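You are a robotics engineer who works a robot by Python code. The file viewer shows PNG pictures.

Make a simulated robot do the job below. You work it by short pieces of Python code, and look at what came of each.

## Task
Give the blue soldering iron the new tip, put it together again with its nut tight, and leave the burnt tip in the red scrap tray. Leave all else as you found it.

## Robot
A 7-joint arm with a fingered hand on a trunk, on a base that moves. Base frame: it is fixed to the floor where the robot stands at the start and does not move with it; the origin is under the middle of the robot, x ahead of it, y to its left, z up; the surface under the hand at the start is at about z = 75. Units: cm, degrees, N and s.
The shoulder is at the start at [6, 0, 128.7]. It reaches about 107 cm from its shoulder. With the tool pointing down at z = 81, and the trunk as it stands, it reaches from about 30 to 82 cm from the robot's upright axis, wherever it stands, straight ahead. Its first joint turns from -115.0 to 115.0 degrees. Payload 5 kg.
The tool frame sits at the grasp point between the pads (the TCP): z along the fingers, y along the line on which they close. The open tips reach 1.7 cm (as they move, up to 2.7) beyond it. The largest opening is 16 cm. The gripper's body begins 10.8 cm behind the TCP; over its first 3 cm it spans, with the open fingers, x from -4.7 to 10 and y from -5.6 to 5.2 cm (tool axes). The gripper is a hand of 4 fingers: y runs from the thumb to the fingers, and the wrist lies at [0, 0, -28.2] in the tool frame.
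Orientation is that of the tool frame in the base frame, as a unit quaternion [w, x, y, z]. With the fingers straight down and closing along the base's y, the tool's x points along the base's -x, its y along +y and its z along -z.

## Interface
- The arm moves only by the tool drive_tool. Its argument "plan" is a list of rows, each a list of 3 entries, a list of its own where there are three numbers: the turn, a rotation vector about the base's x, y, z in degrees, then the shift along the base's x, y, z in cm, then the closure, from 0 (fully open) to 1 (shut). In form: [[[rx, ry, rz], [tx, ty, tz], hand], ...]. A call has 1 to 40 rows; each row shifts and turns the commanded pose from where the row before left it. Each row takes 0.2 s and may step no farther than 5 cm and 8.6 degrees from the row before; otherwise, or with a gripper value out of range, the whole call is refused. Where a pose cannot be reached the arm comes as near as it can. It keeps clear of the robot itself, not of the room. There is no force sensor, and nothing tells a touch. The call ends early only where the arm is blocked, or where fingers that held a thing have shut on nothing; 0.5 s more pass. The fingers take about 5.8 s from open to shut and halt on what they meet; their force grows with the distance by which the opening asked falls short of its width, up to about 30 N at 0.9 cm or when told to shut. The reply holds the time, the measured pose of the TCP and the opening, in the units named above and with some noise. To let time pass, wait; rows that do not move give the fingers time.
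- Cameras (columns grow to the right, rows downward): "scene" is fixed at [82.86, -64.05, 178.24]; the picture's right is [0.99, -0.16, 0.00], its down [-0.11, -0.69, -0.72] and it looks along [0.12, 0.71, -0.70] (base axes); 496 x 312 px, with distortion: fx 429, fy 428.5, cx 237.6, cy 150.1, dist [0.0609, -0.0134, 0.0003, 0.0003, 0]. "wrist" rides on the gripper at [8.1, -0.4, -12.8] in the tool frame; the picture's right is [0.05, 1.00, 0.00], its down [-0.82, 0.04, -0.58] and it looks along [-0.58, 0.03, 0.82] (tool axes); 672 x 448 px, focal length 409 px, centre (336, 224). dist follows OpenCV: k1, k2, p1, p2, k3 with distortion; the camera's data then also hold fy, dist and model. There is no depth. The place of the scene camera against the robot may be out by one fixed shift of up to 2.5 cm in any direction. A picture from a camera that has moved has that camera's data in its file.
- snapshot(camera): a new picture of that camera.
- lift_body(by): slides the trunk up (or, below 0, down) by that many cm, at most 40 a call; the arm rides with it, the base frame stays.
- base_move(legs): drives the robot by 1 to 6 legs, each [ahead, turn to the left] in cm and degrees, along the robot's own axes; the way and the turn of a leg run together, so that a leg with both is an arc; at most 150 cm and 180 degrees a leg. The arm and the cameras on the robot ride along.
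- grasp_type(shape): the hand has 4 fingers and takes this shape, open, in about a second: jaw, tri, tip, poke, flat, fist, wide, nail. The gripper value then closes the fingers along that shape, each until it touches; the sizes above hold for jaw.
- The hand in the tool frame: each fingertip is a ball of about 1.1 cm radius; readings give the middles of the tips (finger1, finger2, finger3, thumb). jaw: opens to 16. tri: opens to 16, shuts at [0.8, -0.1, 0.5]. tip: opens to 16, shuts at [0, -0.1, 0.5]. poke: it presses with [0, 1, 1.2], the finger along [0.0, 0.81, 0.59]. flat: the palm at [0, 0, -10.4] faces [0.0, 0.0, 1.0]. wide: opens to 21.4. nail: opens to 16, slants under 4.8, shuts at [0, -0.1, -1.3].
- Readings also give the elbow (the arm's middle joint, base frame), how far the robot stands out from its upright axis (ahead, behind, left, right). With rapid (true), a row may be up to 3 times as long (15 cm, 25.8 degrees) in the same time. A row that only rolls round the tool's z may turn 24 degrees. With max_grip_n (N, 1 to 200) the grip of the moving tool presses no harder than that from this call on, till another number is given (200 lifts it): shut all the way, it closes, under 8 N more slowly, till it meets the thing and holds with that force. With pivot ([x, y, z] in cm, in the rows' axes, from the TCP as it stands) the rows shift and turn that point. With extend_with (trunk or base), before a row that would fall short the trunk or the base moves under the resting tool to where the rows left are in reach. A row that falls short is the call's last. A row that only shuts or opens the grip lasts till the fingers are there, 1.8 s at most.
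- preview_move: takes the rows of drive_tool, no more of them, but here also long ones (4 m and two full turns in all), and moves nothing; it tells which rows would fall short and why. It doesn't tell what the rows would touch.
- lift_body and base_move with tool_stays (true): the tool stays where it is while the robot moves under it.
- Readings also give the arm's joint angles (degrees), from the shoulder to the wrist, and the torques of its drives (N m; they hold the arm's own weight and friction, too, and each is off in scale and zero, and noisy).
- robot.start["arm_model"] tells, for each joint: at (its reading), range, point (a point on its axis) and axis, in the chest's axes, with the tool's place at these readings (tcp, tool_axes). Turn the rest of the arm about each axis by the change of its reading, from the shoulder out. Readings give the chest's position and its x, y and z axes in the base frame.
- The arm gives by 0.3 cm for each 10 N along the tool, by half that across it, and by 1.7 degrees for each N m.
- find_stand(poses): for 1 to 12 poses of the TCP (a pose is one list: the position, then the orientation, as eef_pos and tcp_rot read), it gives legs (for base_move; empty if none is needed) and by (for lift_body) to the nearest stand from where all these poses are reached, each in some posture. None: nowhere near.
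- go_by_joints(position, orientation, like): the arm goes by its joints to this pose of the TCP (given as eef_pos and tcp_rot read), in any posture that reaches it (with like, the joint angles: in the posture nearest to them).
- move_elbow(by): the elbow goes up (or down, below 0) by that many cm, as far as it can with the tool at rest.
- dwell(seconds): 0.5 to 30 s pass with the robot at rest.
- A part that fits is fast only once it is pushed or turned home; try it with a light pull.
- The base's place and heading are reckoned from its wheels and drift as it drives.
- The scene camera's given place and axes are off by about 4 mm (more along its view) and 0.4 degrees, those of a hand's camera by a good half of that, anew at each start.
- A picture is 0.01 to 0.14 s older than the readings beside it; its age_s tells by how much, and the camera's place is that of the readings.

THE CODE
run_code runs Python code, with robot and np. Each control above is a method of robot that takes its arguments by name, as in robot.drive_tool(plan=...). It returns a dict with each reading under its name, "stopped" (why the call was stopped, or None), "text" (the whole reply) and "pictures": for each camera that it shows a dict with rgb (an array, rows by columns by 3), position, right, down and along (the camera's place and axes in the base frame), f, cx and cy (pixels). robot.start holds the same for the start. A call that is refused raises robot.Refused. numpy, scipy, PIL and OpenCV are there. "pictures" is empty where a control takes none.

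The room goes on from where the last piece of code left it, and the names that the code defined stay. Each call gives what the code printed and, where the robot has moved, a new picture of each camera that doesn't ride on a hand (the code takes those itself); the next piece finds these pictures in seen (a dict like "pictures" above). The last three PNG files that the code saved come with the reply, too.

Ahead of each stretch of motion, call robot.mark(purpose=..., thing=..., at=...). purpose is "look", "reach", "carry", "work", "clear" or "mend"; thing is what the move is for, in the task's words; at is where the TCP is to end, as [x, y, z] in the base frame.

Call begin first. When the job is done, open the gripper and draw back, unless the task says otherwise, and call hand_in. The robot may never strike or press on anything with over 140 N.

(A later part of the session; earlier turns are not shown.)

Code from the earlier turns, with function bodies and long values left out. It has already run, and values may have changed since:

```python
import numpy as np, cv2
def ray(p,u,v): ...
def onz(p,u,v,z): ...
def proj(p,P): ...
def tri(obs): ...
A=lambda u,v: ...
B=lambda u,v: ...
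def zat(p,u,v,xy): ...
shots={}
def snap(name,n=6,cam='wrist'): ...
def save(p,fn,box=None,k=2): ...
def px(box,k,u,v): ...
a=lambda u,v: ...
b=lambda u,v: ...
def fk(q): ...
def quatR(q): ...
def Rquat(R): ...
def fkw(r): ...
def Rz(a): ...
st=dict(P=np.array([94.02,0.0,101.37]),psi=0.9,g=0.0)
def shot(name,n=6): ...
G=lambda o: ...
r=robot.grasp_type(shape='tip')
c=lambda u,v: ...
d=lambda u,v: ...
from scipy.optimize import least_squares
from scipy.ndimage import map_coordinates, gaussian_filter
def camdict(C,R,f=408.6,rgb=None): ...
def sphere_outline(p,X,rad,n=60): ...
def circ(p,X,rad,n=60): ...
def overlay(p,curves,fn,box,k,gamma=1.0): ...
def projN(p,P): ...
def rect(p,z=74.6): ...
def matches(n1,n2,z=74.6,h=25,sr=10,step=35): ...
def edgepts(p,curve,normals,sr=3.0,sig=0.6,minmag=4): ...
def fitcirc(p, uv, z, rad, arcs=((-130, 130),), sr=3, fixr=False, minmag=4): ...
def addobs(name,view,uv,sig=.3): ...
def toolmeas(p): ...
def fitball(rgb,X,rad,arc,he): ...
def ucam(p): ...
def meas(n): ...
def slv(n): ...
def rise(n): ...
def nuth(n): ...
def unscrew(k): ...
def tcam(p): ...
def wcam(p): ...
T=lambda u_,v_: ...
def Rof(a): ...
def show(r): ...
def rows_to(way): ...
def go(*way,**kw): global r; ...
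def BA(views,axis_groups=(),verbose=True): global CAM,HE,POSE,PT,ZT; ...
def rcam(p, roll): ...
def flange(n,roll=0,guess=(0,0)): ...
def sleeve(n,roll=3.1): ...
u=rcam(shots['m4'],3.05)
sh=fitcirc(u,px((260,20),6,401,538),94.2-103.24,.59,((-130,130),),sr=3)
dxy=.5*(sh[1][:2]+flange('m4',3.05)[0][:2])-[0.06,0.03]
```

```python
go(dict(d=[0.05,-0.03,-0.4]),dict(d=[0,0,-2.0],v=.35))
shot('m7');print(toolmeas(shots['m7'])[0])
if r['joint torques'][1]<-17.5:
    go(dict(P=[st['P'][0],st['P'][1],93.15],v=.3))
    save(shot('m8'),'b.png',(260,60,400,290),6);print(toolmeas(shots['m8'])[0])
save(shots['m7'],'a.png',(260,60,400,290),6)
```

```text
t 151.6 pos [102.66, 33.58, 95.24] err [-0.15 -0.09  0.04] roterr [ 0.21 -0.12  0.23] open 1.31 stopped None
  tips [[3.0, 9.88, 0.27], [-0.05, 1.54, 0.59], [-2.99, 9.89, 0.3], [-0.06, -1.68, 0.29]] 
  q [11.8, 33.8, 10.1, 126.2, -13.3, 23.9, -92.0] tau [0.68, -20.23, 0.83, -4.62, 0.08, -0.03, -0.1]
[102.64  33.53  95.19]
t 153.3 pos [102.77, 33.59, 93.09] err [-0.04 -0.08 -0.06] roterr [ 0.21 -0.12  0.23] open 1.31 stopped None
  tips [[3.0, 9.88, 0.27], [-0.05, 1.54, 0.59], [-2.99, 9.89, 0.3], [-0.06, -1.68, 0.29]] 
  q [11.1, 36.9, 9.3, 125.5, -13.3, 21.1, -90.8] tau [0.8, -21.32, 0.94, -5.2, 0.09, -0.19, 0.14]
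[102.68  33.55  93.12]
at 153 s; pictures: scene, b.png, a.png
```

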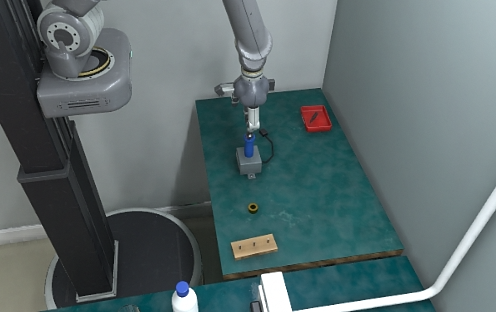

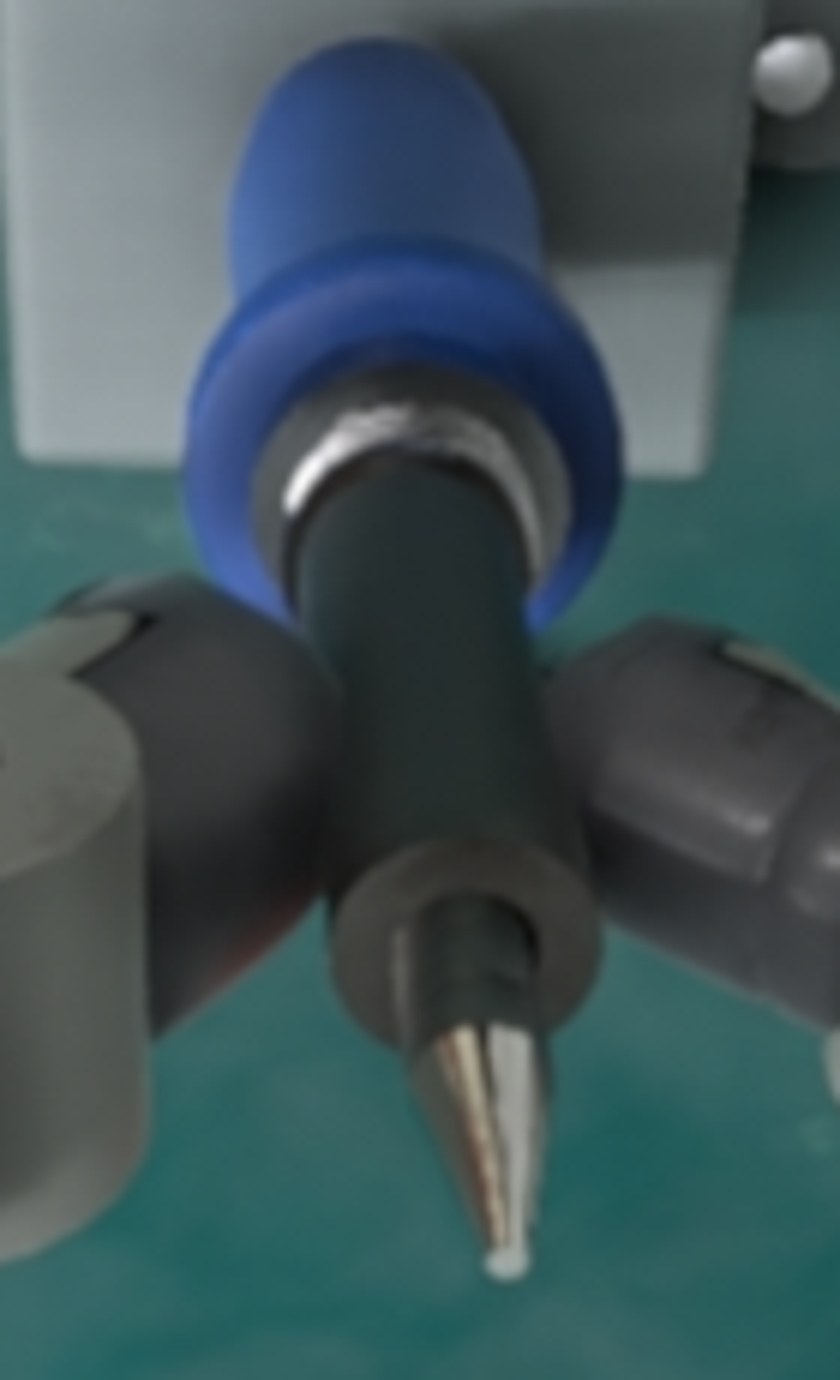

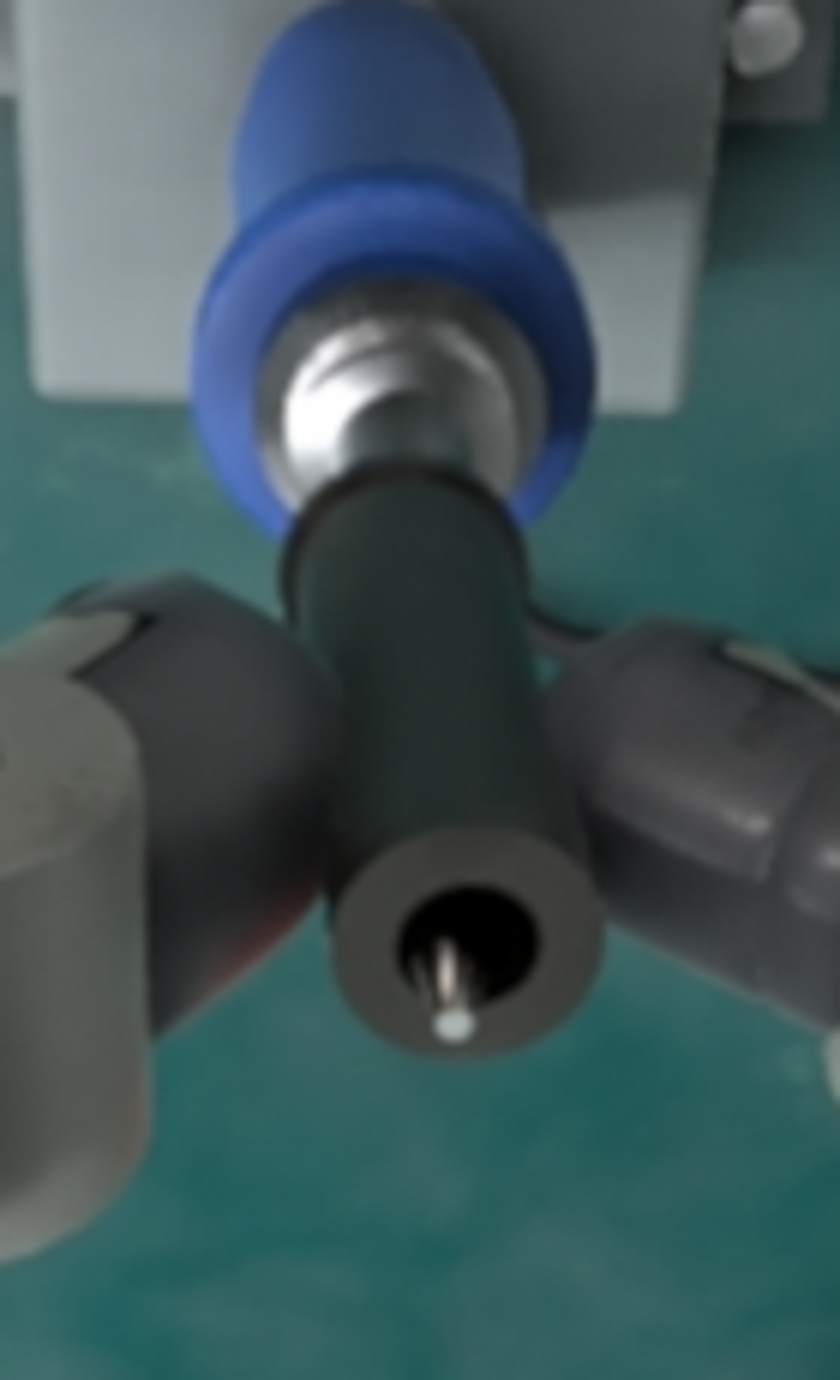

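```python
robot.mark(purpose="clear",thing="sleeve",at=[102.8,33.6,100])
go(dict(g=G(4.0)))
save(shot('m9'),'a.png',(260,60,400,290),6)
robot.mark(purpose="reach",thing="nut",at=[100.98,15.03,76.7])
go(dict(d=[0,0,7.2],v=1.8),dict(P=[102.5,29,101],psi=14,roll=2,v=2.5,g=G(4.8)),dict(P=[101.6,20,97],psi=45,roll=0,v=3),dict(P=[101.1,15.5,87],psi=60,v=3),dict(P=[101.08,15.08,79.5],v=2))
save(shot('v1'),'b.png',(210,80,460,280),4)
Pm=toolmeas(shots['v1'])[0];u=ucam(shots['v1']);print(Pm,fitcirc(u,proj(u,[0,0,76.6-Pm[2]]),76.6-Pm[2],1.42,((-60,60),(120,240)),sr=5)[1::2])
```

```text
t 154.8 pos [102.76, 33.59, 93.11] err [-0.05 -0.08 -0.04] roterr [ 0.21 -0.12  0.23] open 3.9 stopped None
  tips [[3.04, 12.35, -1.41], [0.01, 3.01, 0.59], [-2.97, 12.43, -1.44], [0.03, -3.3, 0.44]] 
  q [11.1, 36.8, 9.3, 125.5, -13.3, 21.1, -90.7] tau [0.88, -20.61, 1.26, -5.91, 0.16, -0.13, 0.05]
t 158.9 pos [100.91, 15.13, 79.48] err [-0.17  0.05 -0.02] roterr [ 0.2   0.11 -0.16] open 4.67 stopped None
  tips [[3.01, 12.52, -1.45], [0.02, 3.46, 0.68], [-3.01, 12.5, -1.59], [0.0, -3.74, 0.51]] 
  q [32.1, 58.1, 7.3, 114.0, -39.3, 11.9, -144.2] tau [1.13, -24.53, 0.82, -2.84, 0.24, -0.18, -0.05]
[100.99  15.16  79.44] (array([-0.03,  0.15,  1.42]), np.float64(0.0046541818255974214))
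at 159 s; pictures: scene, a.png, b.png
```

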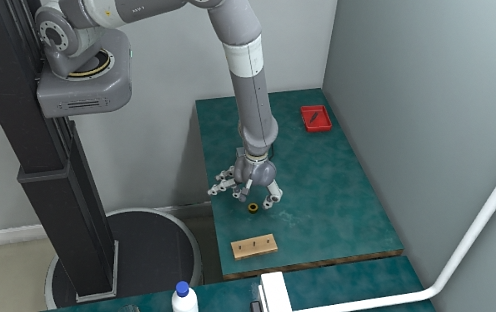

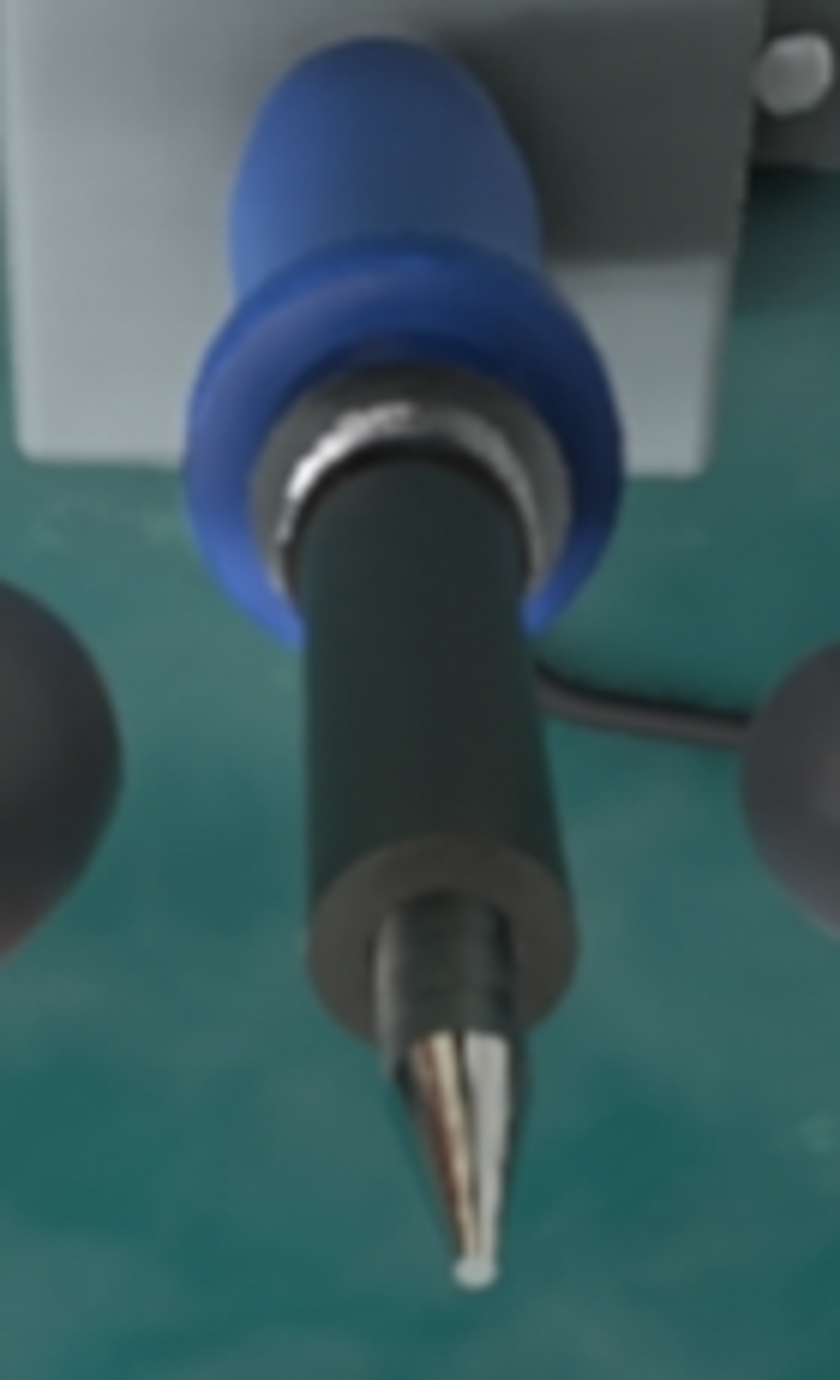

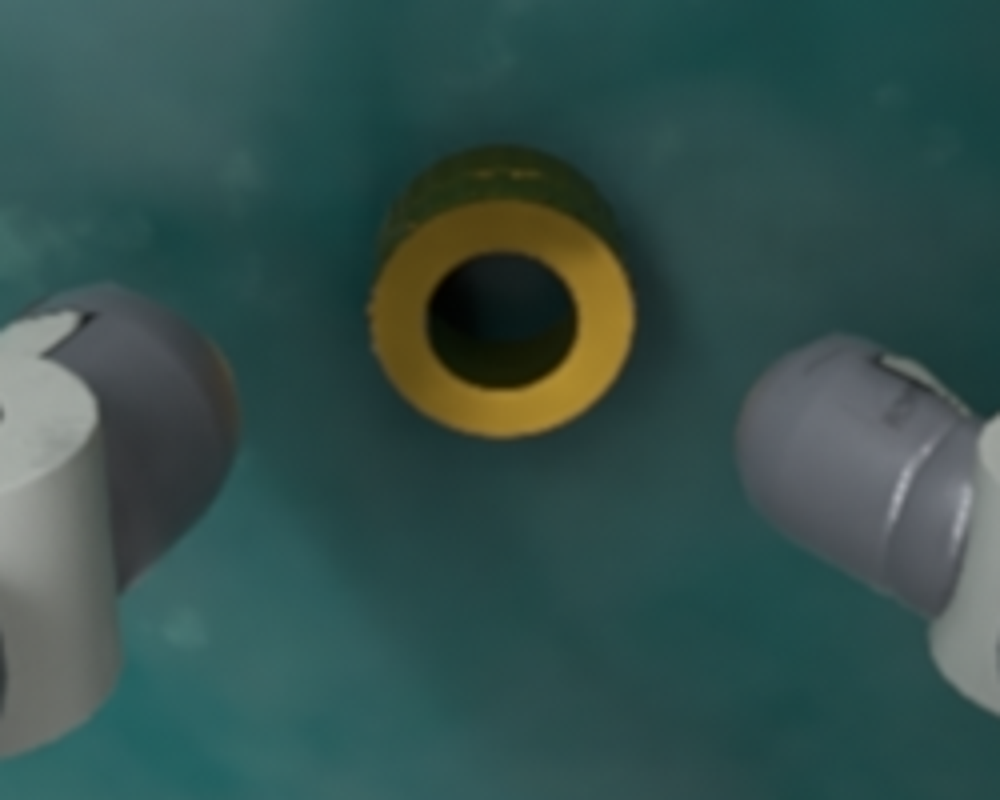

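```python
dd=Rz(60)@[-0.03,0.15,0]
go(dict(P=[st['P'][0]+dd[0],st['P'][1]+dd[1],76.72],v=.7,g=G(4.3)))
def nutfit(n,z=-.14,guess=(332.5,194),roll=0):
    u=rcam(shots[n],roll)
    a_=fitcirc(u,guess,z,1.42,((-55,55),(125,235)),sr=6);b_=fitcirc(u,a_[0],z,.83,((-180,180),),sr=3)
    Eo,Ei=a_[2],b_[2];Do=np.array([ray(u,*e)[1] for e in Eo]);Di=np.array([ray(u,*e)[1] for e in Ei]);o=u['position']
    def fun(x):
        nrm=np.array([np.tan(np.radians(x[2])),np.tan(np.radians(x[3])),1]);c_=np.array([x[0],x[1],z])
        rr=lambda D:np.linalg.norm(o+D*(((c_-o)@nrm)/(D@nrm))[:,None]-c_,axis=1)
        return np.r_[rr(Do)-x[4],rr(Di)-x[5]]
    f=least_squares(fun,[0,0,0,0,1.42,.83],loss='soft_l1',f_scale=.01)
    print(n,'xy',f.x[:2],'lean x,y deg',f.x[2:4],'r',f.x[4:].round(3).tolist(),'sd',round(f.fun.std(),4));return f.x
shot('v2');nutfit('v2');nutfit('n3',.3,(333.5,200))
go(dict(g=1.0),max_grip_n=12);save(shot('v3'),'a.png',(210,80,460,280),4);nutfit('v3')
robot.mark(purpose="carry",thing="nut onto the iron's thread",at=[102.72,33.63,90.7])
go(dict(d=[0,0,2.4],v=.8));save(shot('v4'),'b.png',(210,80,460,280),4);nutfit('v4')
```

```text
t 160.2 pos [100.87, 15.01, 76.82] err [-0.07 -0.12  0.1 ] roterr [ 0.06 -0.1   0.1 ] open 4.3 stopped None
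  tips [[2.95, 12.42, -1.41], [0.01, 3.2, 0.57], [-3.01, 12.5, -1.59], [-0.03, -3.38, 0.45]] 
  q [30.3, 61.7, 5.3, 112.3, -39.4, 8.8, -142.2] tau [0.6, -22.0, 0.76, -2.41, -0.13, -0.09, -0.16]
v2 xy [-0.07  0.02] lean x,y deg [0.1  0.13] r [1.405, 0.827] sd 0.0049
n3 xy [0.02 0.08] lean x,y deg [-0.18  0.62] r [1.435, 0.838] sd 0.0042
t 162.1 pos [101.09, 14.99, 76.93] err [ 0.15 -0.14  0.21] roterr [-0.17 -0.63  0.26] open 2.42 stopped None
  tips [[2.99, 11.2, -0.45], [0.03, 2.0, 0.6], [-3.01, 11.3, -0.5], [0.02, -2.48, 0.43]] 
  q [30.0, 61.6, 5.0, 112.3, -39.4, 8.3, -142.0] tau [0.87, -19.83, 0.27, -0.96, -0.02, 0.25, -0.06]
v3 xy [-0.12 -0.09] lean x,y deg [-0.15  0.9 ] r [1.412, 0.831] sd 0.0051
t 163.1 pos [100.68, 15.2, 79.02] err [-0.26  0.07 -0.1 ] roterr [ 0.16 -0.04  0.26] open 2.32 stopped None
  tips [[2.88, 9.79, 0.38], [-0.06, 2.07, 0.63], [-3.01, 9.74, 0.43], [0.02, -2.48, 0.43]] 
  q [31.6, 58.7, 6.7, 114.1, -40.1, 10.7, -143.1] tau [0.59, -23.09, 0.86, -2.92, -0.05, -0.02, -0.15]
v4 xy [-0.16 -0.04] lean x,y deg [-0.14  1.31] r [1.4, 0.83] sd 0.0075
at 163 s; pictures: scene, a.png, b.png
```

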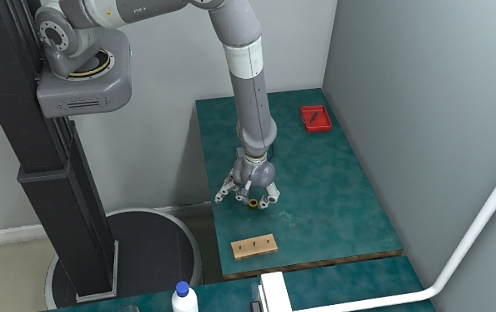

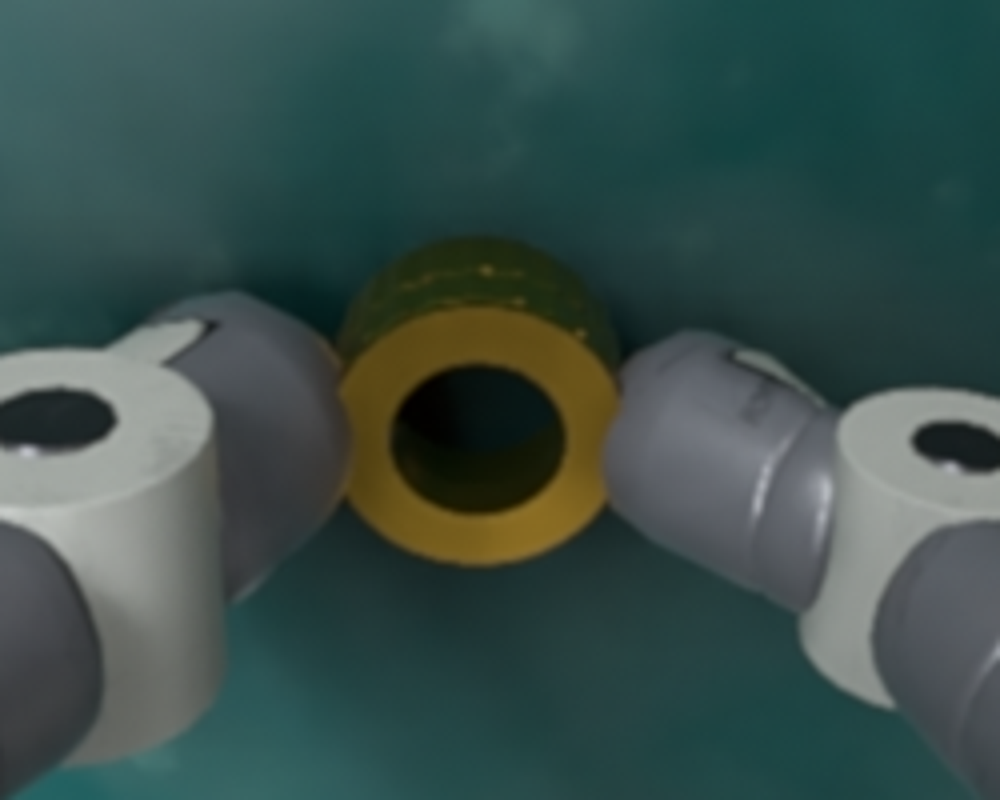

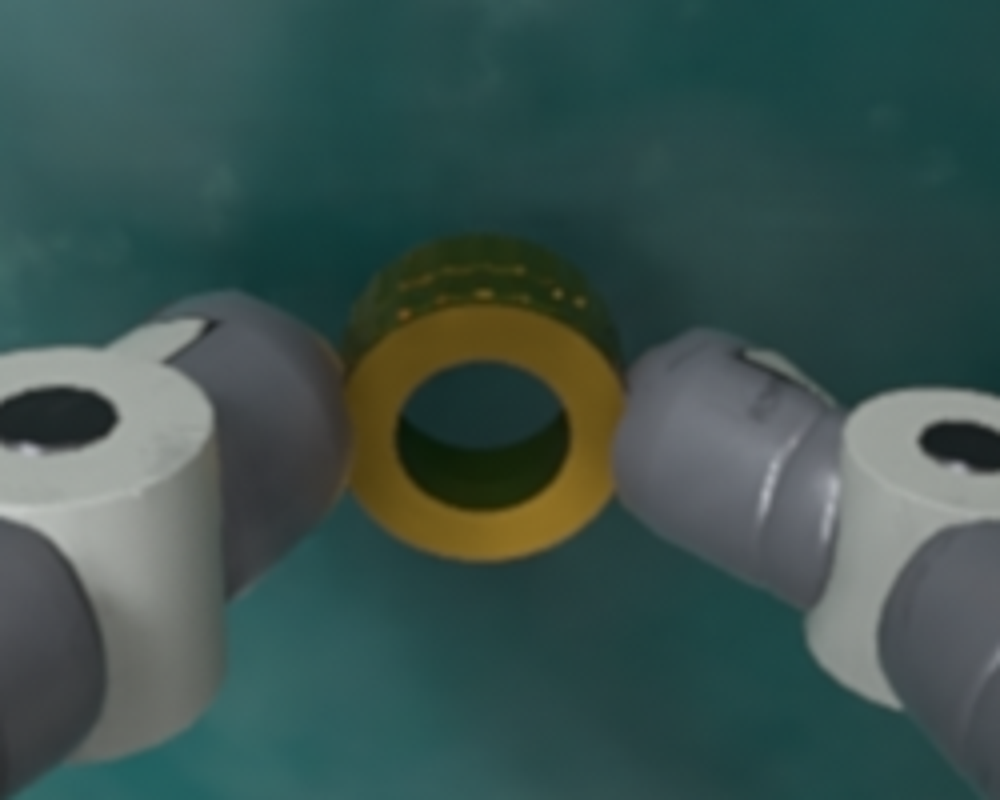

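```python
nutfit('v4',-.33,(331,189))
r=robot.dwell(seconds=1.5);show(r);shot('v5');nutfit('v5',-.33,(331,189))
```

```text
v4 xy [-0.05 -0.04] lean x,y deg [-0.14  1.31] r [1.42, 0.842] sd 0.0076
t 164.6 pos [100.7, 15.18, 79.05] err [-0.24  0.05 -0.07] roterr [ 0.16 -0.04  0.26] open 2.32 stopped None
  tips [[3.01, 9.7, 0.27], [-0.06, 2.07, 0.63], [-2.97, 9.72, 0.33], [0.02, -2.48, 0.43]] 
  q [31.7, 58.6, 6.8, 114.1, -40.1, 10.9, -143.2] tau [1.12, -24.01, 1.24, -2.56, 0.07, -0.17, -0.03]
v5 xy [-0.05 -0.03] lean x,y deg [-0.12  1.37] r [1.419, 0.842] sd 0.0063
at 165 s; pictures: scene
```

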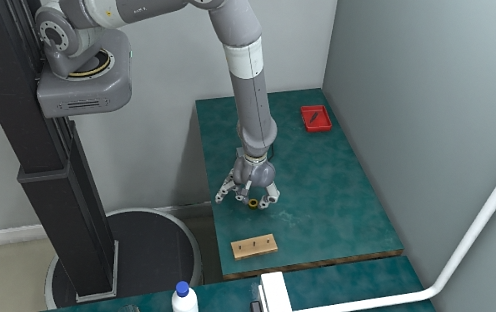

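```python
go(dict(d=[0,0,3],v=1.5),dict(P=[101,15.5,89],v=2.5),dict(P=[101.6,20,98],psi=68,roll=1,v=2.6),dict(P=[102.5,29,101.5],psi=75,v=2.5),dict(P=[102.82,33.66,101.3],v=1.6),dict(P=[102.82,33.66,100.6],v=.7))
save(shot('v6'),'b.png',(260,20,400,250),6)
nf=nutfit('v6',-.33,(331,189),1.0);Pm,Rm=toolmeas(shots['v6']);u=rcam(shots['v6'],1.0)
sl=fitcirc(u,proj(u,[0,0,94.64-Pm[2]]),94.64-Pm[2],.8,((-100,100),),sr=5);print(Pm,sl[1::2],flange('v6',1.0))
```

```text
t 168.5 pos [102.73, 33.44, 100.44] err [-0.09 -0.22 -0.16] roterr [ 0.19 -0.04 -0.12] open 2.33 stopped None
  tips [[3.0, 9.68, 0.35], [-0.06, 2.07, 0.63], [-2.99, 9.72, 0.41], [0.03, -2.51, 0.45]] 
  q [28.6, 30.2, 31.2, 125.9, -38.2, 36.9, -149.2] tau [1.17, -16.84, 3.09, -5.8, 0.06, -0.17, 0.02]
v6 xy [-0.07 -0.07] lean x,y deg [ 0.07 -0.71] r [1.419, 0.845] sd 0.005
[102.67  33.5  100.45] (array([ 0.01, -0.02,  0.81]), np.float64(0.0038731224699667037)) (array([ 0.06, -0.07,  1.8 ]), np.float64(0.023))
at 168 s; pictures: scene, b.png
```

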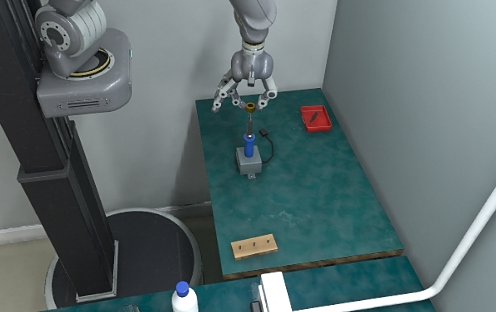

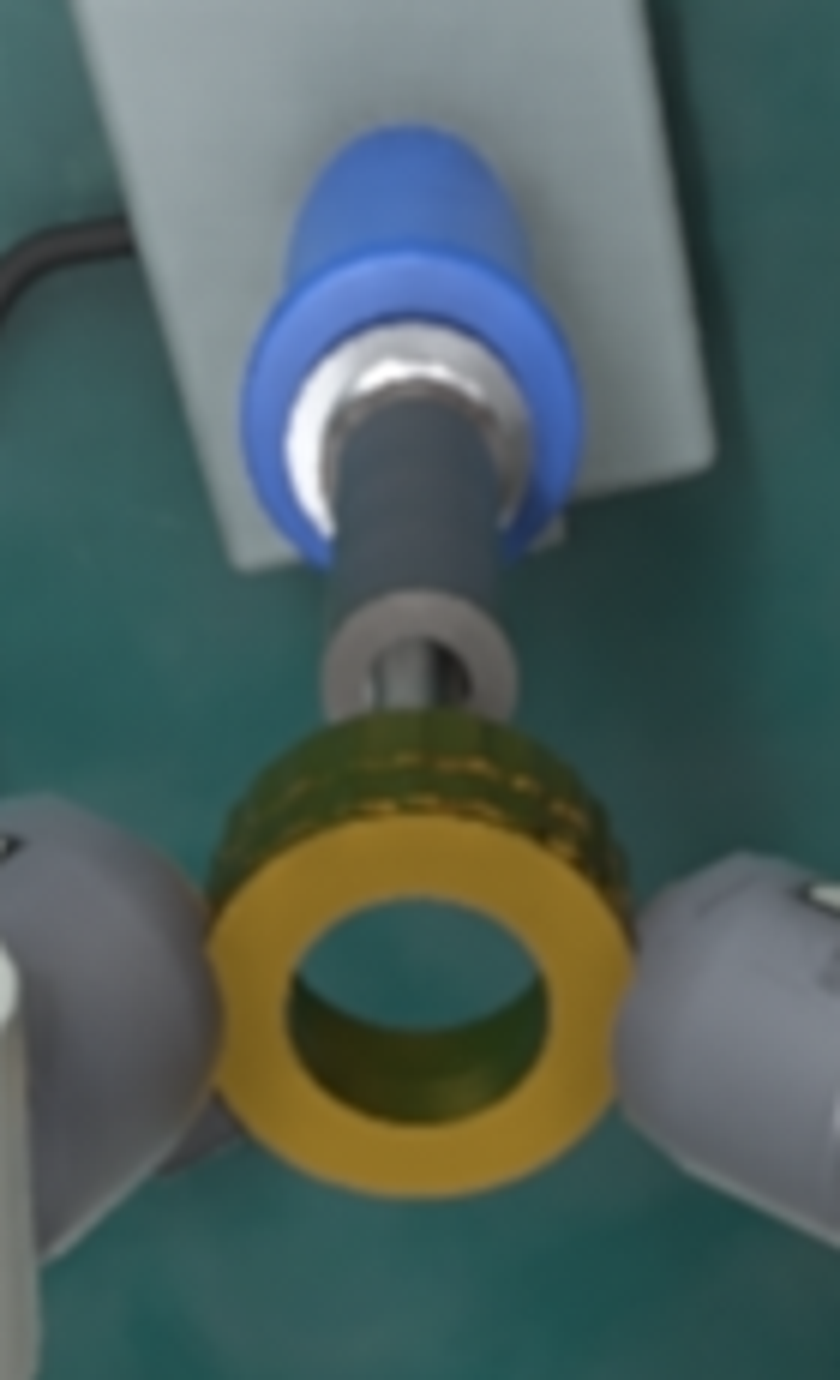

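```python
dd=Rz(75)@[0.08,0.05,0]
go(dict(d=[dd[0],dd[1],-1.2],n=2,roll=0),dict(d=[0,0,-2.9],v=.6))
def align(n):
    Pm,Rm=toolmeas(shots[n]);print(Pm,'flange',flange(n,0))
save(shot('v7'),'b.png',(260,20,400,250),6);align('v7')
print(fitcirc(rcam(shots['v7'],0),(330,189),-.33,1.42,((-55,55),(120,150),(-150,-120)),sr=4)[1::2])
```

```text
t 170.3 pos [102.7, 33.65, 96.35] err [-0.09 -0.1  -0.15] roterr [-0.07  0.09 -0.27] open 2.33 stopped None
  tips [[3.0, 9.68, 0.35], [-0.06, 2.07, 0.63], [-2.99, 9.72, 0.41], [0.03, -2.51, 0.45]] 
  q [23.7, 34.7, 25.9, 126.2, -42.4, 30.3, -141.8] tau [0.67, -19.57, 3.18, -4.84, 0.01, -0.14, -0.09]
[102.66  33.63  96.33] flange (array([ 0.05, -0.04,  1.8 ]), np.float64(0.015))
(array([-0.06, -0.08,  1.42]), np.float64(0.005058110330258265))
at 170 s; pictures: scene, b.png
```

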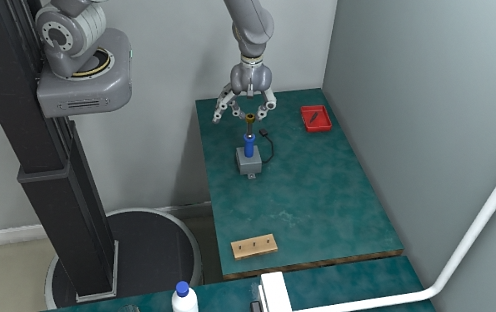

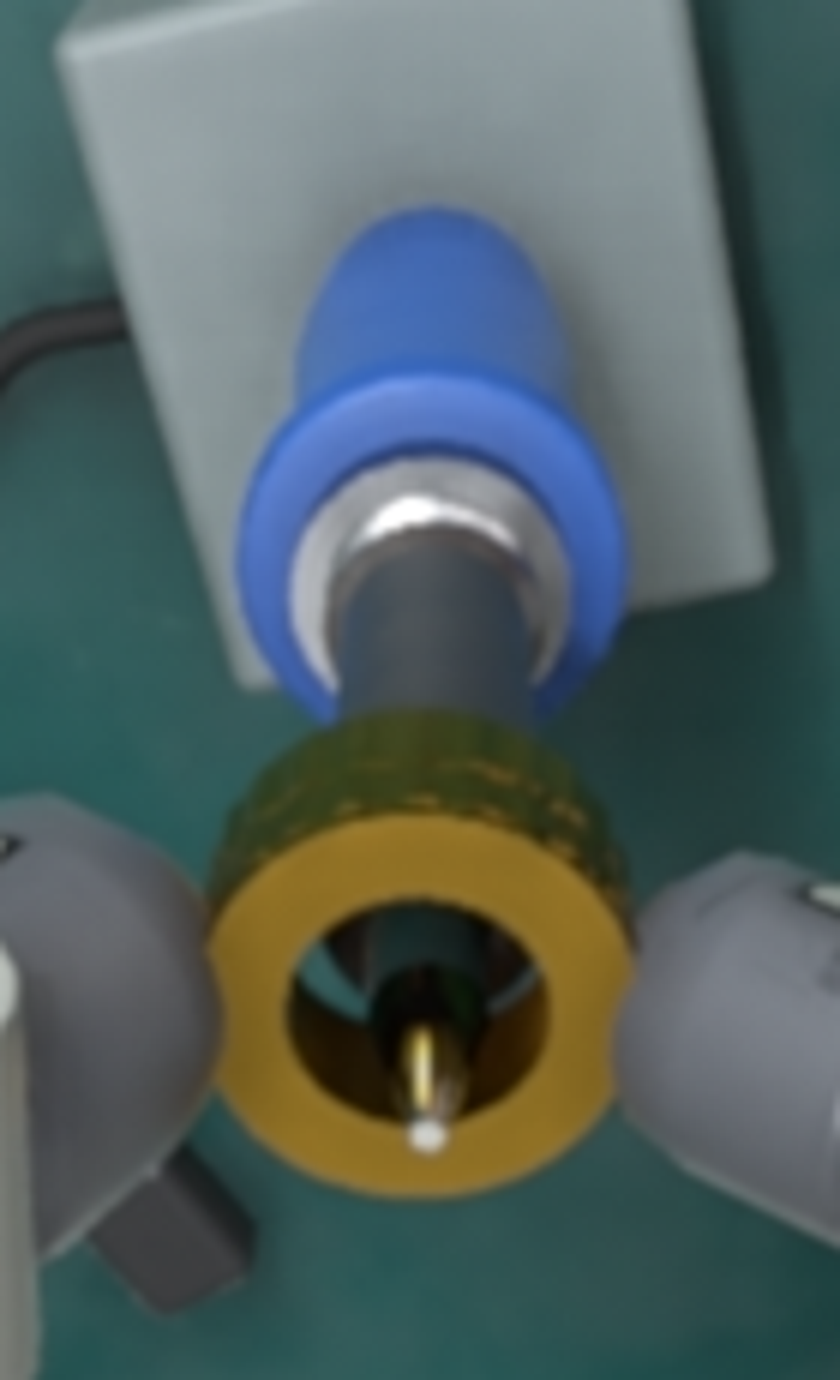

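```python
u=rcam(shots['v7'],0);print('tip top',onz(u,*px((260,20),6,428,1137),97.34-96.33))
dd=Rz(75)@[0.06,0.07,0]
go(dict(d=[dd[0],dd[1],-0.1]),dict(d=[0,0,-1.4],v=.2))
save(shot('v8'),'b.png',(260,20,400,250),6);align('v8')
print(fitcirc(rcam(shots['v8'],0),(330,189),-.33,1.42,((-55,55),(120,150),(-150,-120)),sr=4)[1::2])
```

```text
tip top [-0.02 -0.    1.01]
t 172.1 pos [102.61, 33.7, 94.91] err [-0.13 -0.13 -0.09] roterr [-0.14  0.18 -0.11] open 2.33 stopped None
  tips [[3.0, 9.68, 0.35], [-0.06, 2.07, 0.63], [-2.99, 9.72, 0.41], [0.03, -2.51, 0.45]] 
  q [21.9, 36.5, 24.1, 126.0, -43.6, 28.3, -139.5] tau [0.41, -19.45, 3.16, -4.81, -0.03, -0.03, 0.03]
[102.68  33.75  94.91] flange (array([-0.02, -0.17,  1.86]), np.float64(0.038))
(array([-0.06, -0.08,  1.42]), np.float64(0.006485414100826505))
at 172 s; pictures: scene, b.png
```

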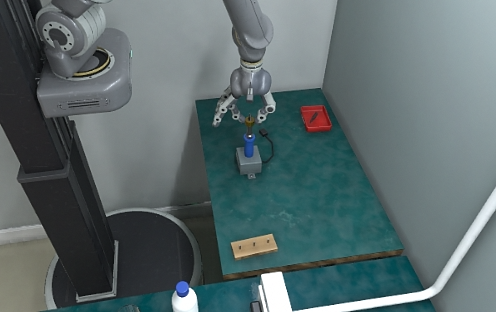

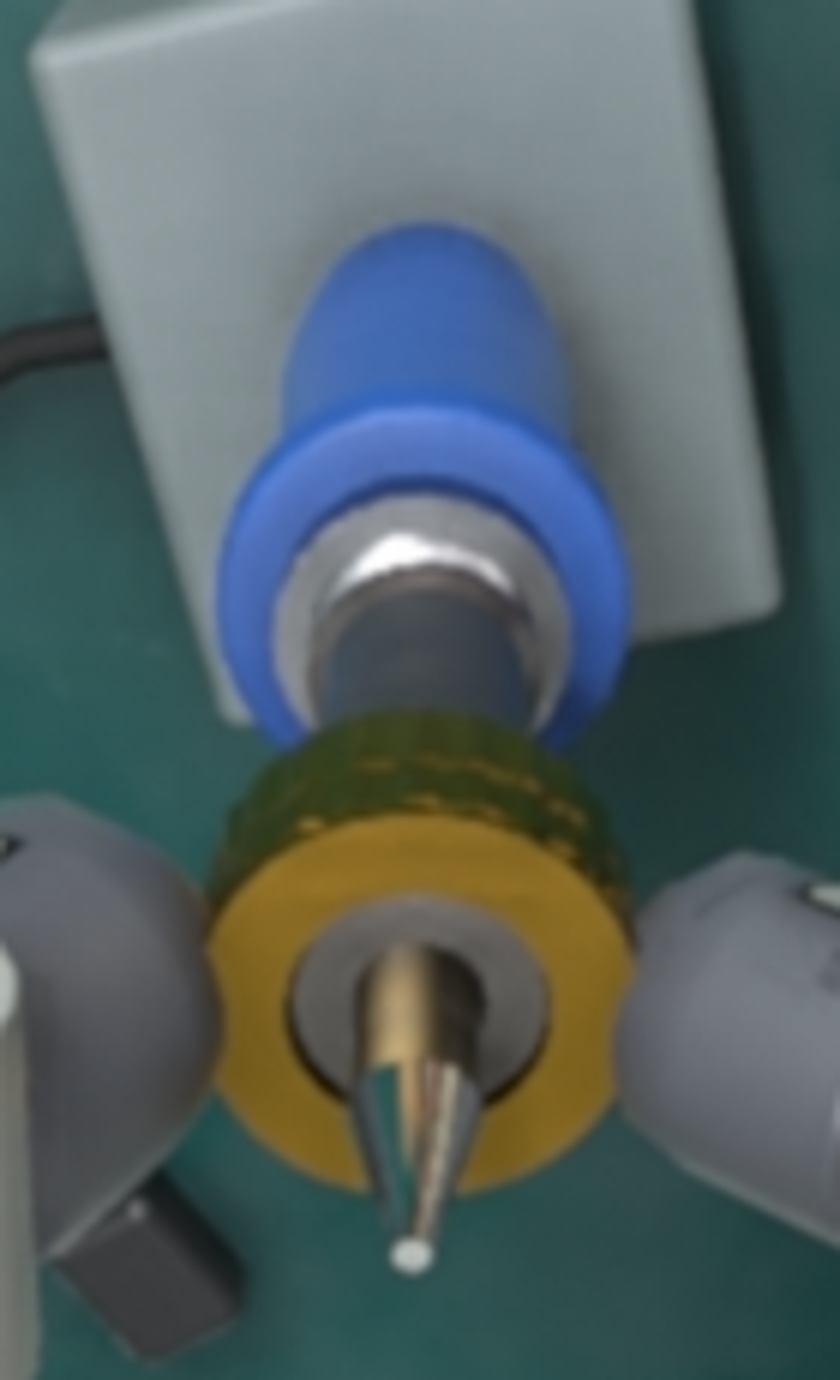

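```python
go(dict(P=[102.78,33.77,92.0],v=.5),dict(P=[102.78,33.75,90.8],v=.25))
save(shot('v9'),'b.png',(210,110,460,380),4);print(toolmeas(shots['v9'])[0])
HE_ref=HE
def rise2(n,vn0,vs0,vf0):
    u=ucam(shots[n]);zn=zat(u,332,vn0,[0,0])[2];zs_=zat(u,332,vs0,[0,0])[2]
    a_=fitcirc(u,(331.5,vn0),zn,1.42,((-58,58),(112,124)),sr=4,fixr=True)
    b_=fitcirc(u,(331.5,vs0),zs_,.8,((-130,130),),sr=5)
    im=shots[n]['rgb'].astype(float);c0=int(round(a_[0][0]));v0=int(vf0)-7
    prof=gaussian_filter(im[v0:v0+15,c0-4:c0+5,0].mean(1),.7);g=np.gradient(prof);i=g[1:-1].argmax()+1
    vf=v0+i+.5*(g[i-1]-g[i+1])/(g[i-1]-2*g[i]+g[i+1])
    return a_[0],b_[0],vf,(a_[3],b_[3])
def guess(n,nutz):
    u=ucam(shots[n]);z=toolmeas(shots[n])[0][2]
    return proj(u,[0,0,nutz-z])[1],proj(u,[0,0,94.64-z])[1],proj(u,[-1.72,0,87.77-z])[1]
u=ucam(shots['w6']);a_,b_,vf,_=rise2('w6',*guess('w6',90.18))
zf=least_squares(lambda z:proj(u,[-1.72,0,z[0]])[1]-vf,[-2]).x[0];zs=least_squares(lambda z:proj(u,[0,0,z[0]])[1]-b_[1],[4]).x[0];zn0=least_squares(lambda z:proj(u,[0,0,z[0]])[1]-a_[1],[0]).x[0]
def nuth(n,up):
    a_,b_,vf,sd=rise2(n,*guess(n,90.18+up));u=ucam(shots[n])
    x=least_squares(lambda x:[proj(u,[x[0]-1.72,0,zf+x[1]])[1]-vf,proj(u,[x[0],0,zs+x[1]])[1]-b_[1],proj(u,[x[0],0,zn0+x[2]+x[1]])[1]-a_[1]],[0,0,0]).x
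    print(n,'nut above tight %.3f'%x[2],'dx,dz',x[:2],a_,b_,round(vf,2),np.round(sd,3).tolist());return x[2]
for n,up in (('w6',0),('w7',0),('w9',.1),('w11',.1),('w14',.2),('w17',.3),('w19',.4),('u5a',.4),('v9',.43)): nuth(n,up)
```

```text
t 175.0 pos [102.92, 33.68, 90.71] err [ 0.14 -0.07 -0.09] roterr [-0.09 -0.07  0.14] open 2.36 stopped None
  tips [[2.94, 9.52, 0.39], [-0.06, 2.07, 0.63], [-2.99, 9.72, 0.41], [0.0, -2.55, 0.41]] 
  q [17.6, 42.1, 19.0, 124.5, -46.6, 22.7, -134.0] tau [1.33, -20.3, 1.77, -4.48, -0.12, -0.01, -0.04]
[102.83  33.67  90.67]
w6 nut above tight 0.000 dx,dz [0. 0.] [332.38 201.03] [331.73 285.44] 130.72 [0.01, 0.013]
w7 nut above tight 0.002 dx,dz [-0.    0.04] [332.06 201.62] [331.4  286.43] 131.09 [0.014, 0.013]
w9 nut above tight 0.102 dx,dz [ 0.02 -0.06] [332.37 201.93] [332.09 284.26] 130.45 [0.015, 0.015]
w11 nut above tight 0.110 dx,dz [-0.07 -0.1 ] [333.21 199.57] [332.91 281.16] 128.06 [0.01, 0.012]
w14 nut above tight 0.195 dx,dz [ 0.01 -0.18] [332.28 201.46] [331.79 281.28] 129.15 [0.01, 0.008]
w17 nut above tight 0.315 dx,dz [-0.02 -0.2 ] [331.59 202.16] [331.03 279.91] 128.21 [0.011, 0.005]
w19 nut above tight 0.404 dx,dz [-0.02 -0.35] [330.78 201.42] [330.54 276.47] 126.91 [0.009, 0.013]
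u5a nut above tight 0.403 dx,dz [-0.05 -0.48] [331.47 198.92] [330.77 272.77] 125.0 [0.009, 0.01]
v9 nut above tight 0.460 dx,dz [-0.03 -1.07] [330.45 191.78] [327.91 259.78] 119.88 [0.013, 0.004]
at 175 s; pictures: scene, b.png
```

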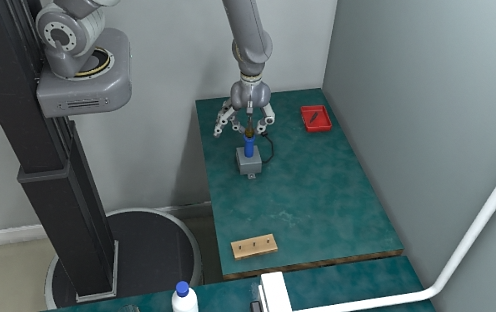

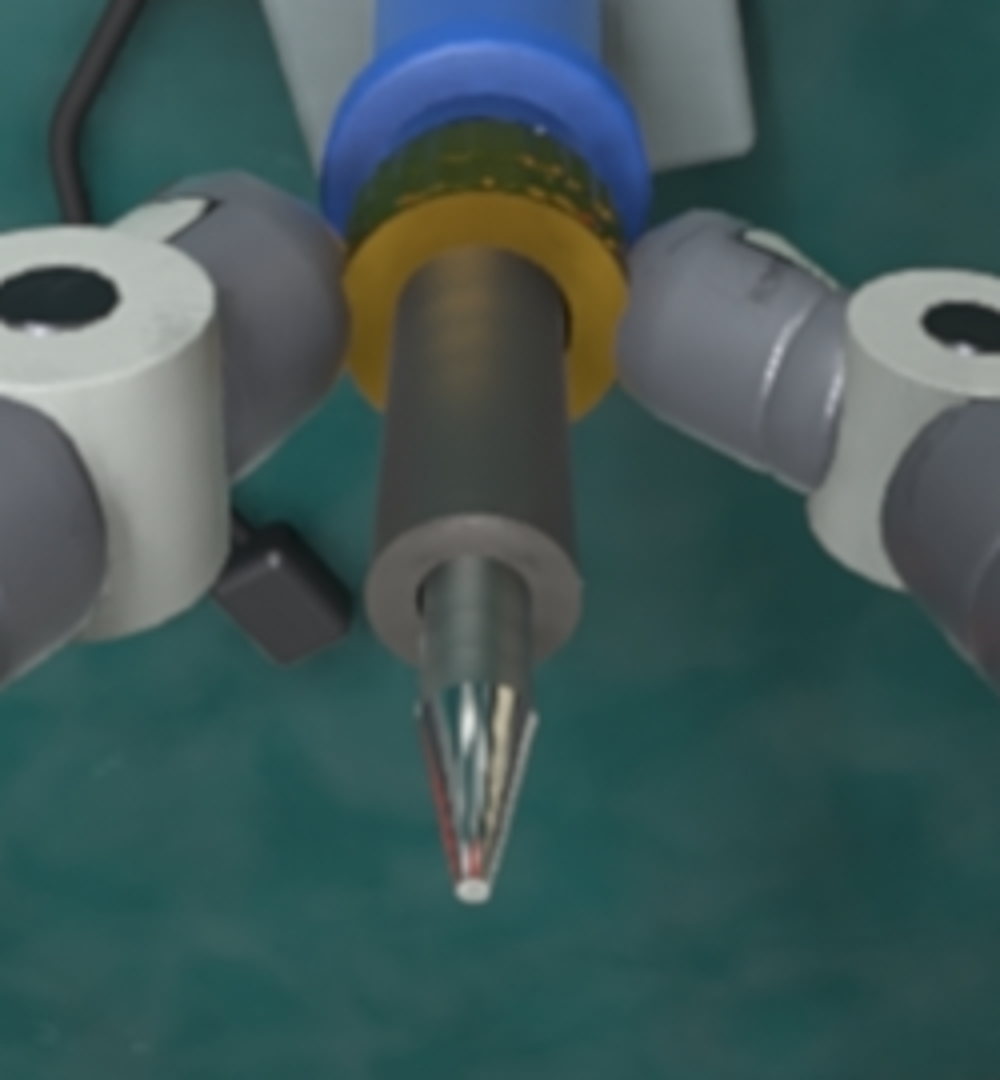

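```python
robot.mark(purpose="work",thing="nut (screw it on tight)",at=[102.72,33.63,89.8])
go(dict(psi=68,P=[102.77,33.68,90.68]),dict(psi=-105,w=12),dict(psi=-112,P=[102.78,33.64,90.62]),dict(psi=-285,w=15))
save(shot('x1'),'b.png',(210,110,460,380),4);nuth('x1',.35)
```

```text
t 181.2 pos [102.75, 33.64, 90.54] err [-0.03  0.   -0.08] roterr [0.27 0.21 0.05] open 2.43 stopped None
  tips [[3.02, 9.43, 0.49], [-0.06, 2.07, 0.63], [-3.09, 9.47, 0.31], [0.07, -2.45, 0.34]] 
  q [-44.6, 57.6, -51.0, 124.3, 64.7, 49.4, 120.6] tau [1.52, -19.67, -8.79, -2.71, -0.04, -0.3, -0.08]
x1 nut above tight 0.361 dx,dz [-0.02 -0.83] [331.33 193.97] [330.01 265.38] 122.31 [0.013, 0.009]
at 181 s; pictures: scene, b.png
```

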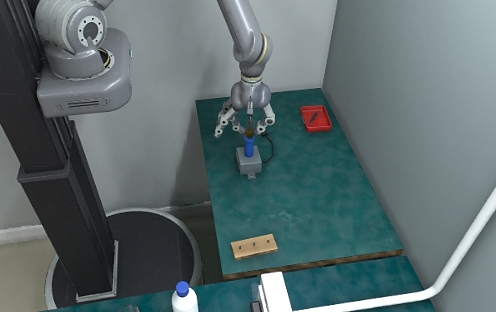

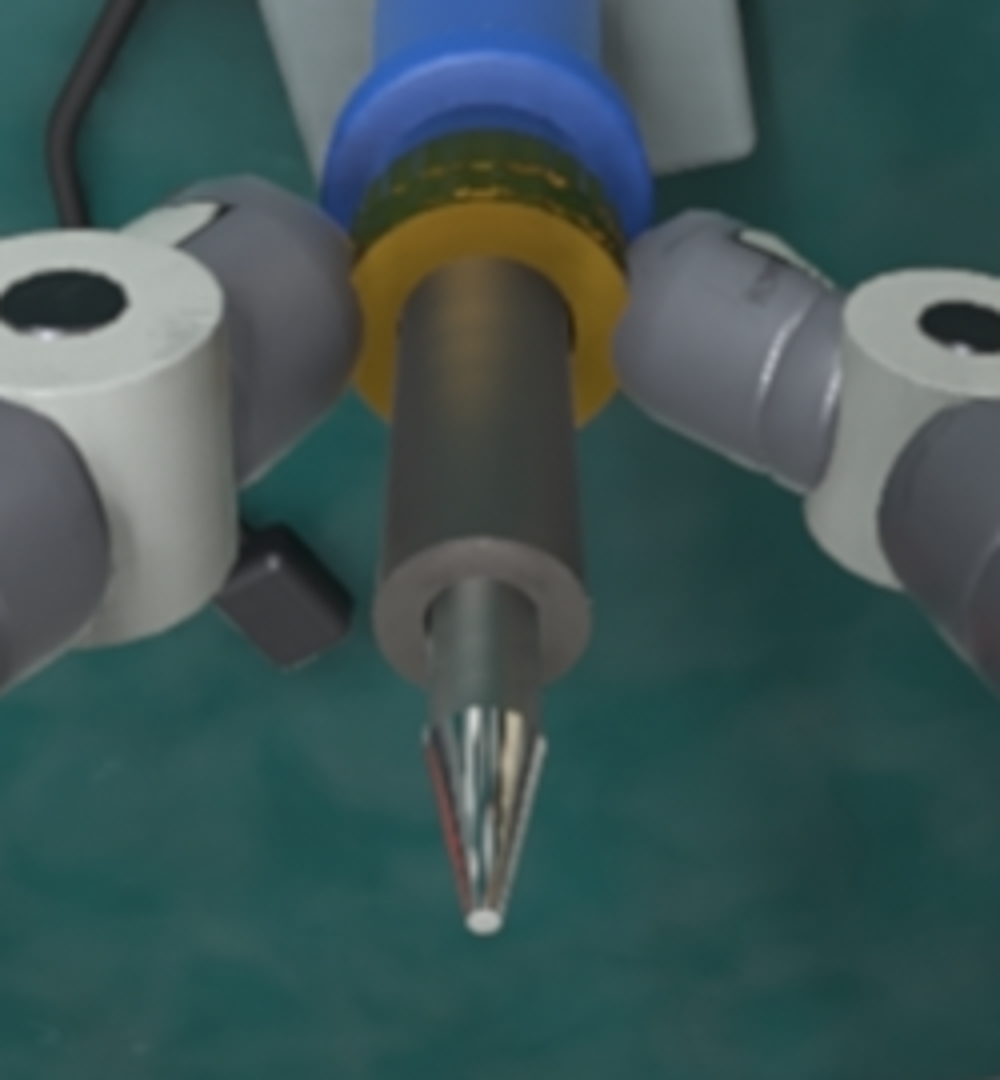

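```python
def screw(k,up,end=-285):
    go(dict(g=G(4.6)),dict(P=[102.78,33.65,89.78+up]),dict(psi=75,w=22.5))
    shot(f'x{k}a');nuth(f'x{k}a',up)
    go(dict(g=1.0),max_grip_n=200)
    go(dict(psi=68,d=[0,0,-0.08]),dict(psi=end,w=16))
    save(shot(f'x{k}b'),'b.png',(210,110,460,380),4)
    if end==-285: nuth(f'x{k}b',up-.1)
screw(2,.35)
```

```text
t 186.1 pos [102.81, 33.47, 89.93] err [ 0.03 -0.18 -0.2 ] roterr [-0.05  0.25  0.37] open 4.57 stopped None
  tips [[3.05, 12.35, -1.45], [-0.07, 3.25, 0.61], [-3.04, 12.44, -1.36], [0.03, -3.52, 0.41]] 
  q [17.1, 43.2, 18.1, 124.1, -46.6, 21.9, -134.1] tau [1.17, -21.81, 2.33, -3.61, 0.19, -0.17, -0.08]
x2a nut above tight 0.341 dx,dz [ 0.14 -0.24] [330.76 205.65] [329.51 283.07] 131.64 [0.007, 0.005]
t 188.5 pos [102.84, 33.47, 89.9] err [ 0.06 -0.18 -0.23] roterr [0.02 0.16 0.05] open 2.37 stopped None
  tips [[3.03, 9.67, 0.4], [0.03, 1.97, 0.49], [-2.99, 9.81, 0.31], [-0.06, -2.27, 0.32]] 
  q [16.9, 43.1, 17.8, 124.2, -46.5, 21.5, -133.7] tau [0.81, -23.66, 3.4, -4.85, -0.02, -0.19, 0.0]
t 193.9 pos [102.84, 33.61, 89.76] err [ 0.06 -0.04 -0.29] roterr [-0.05  0.25 -0.11] open 2.28 stopped None
  tips [[3.02, 9.45, 0.37], [0.0, 1.99, 0.57], [-3.05, 9.54, 0.5], [-0.06, -2.27, 0.32]] 
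  q [-44.8, 59.0, -51.0, 124.1, 66.0, 49.8, 119.8] tau [0.85, -21.38, -10.42, -3.41, 0.53, 0.01, -0.1]
x2b nut above tight 0.261 dx,dz [ 0.07 -0.11] [331.81 204.92] [330.19 284.62] 131.4 [0.017, 0.008]
at 194 s; pictures: scene, b.png
```

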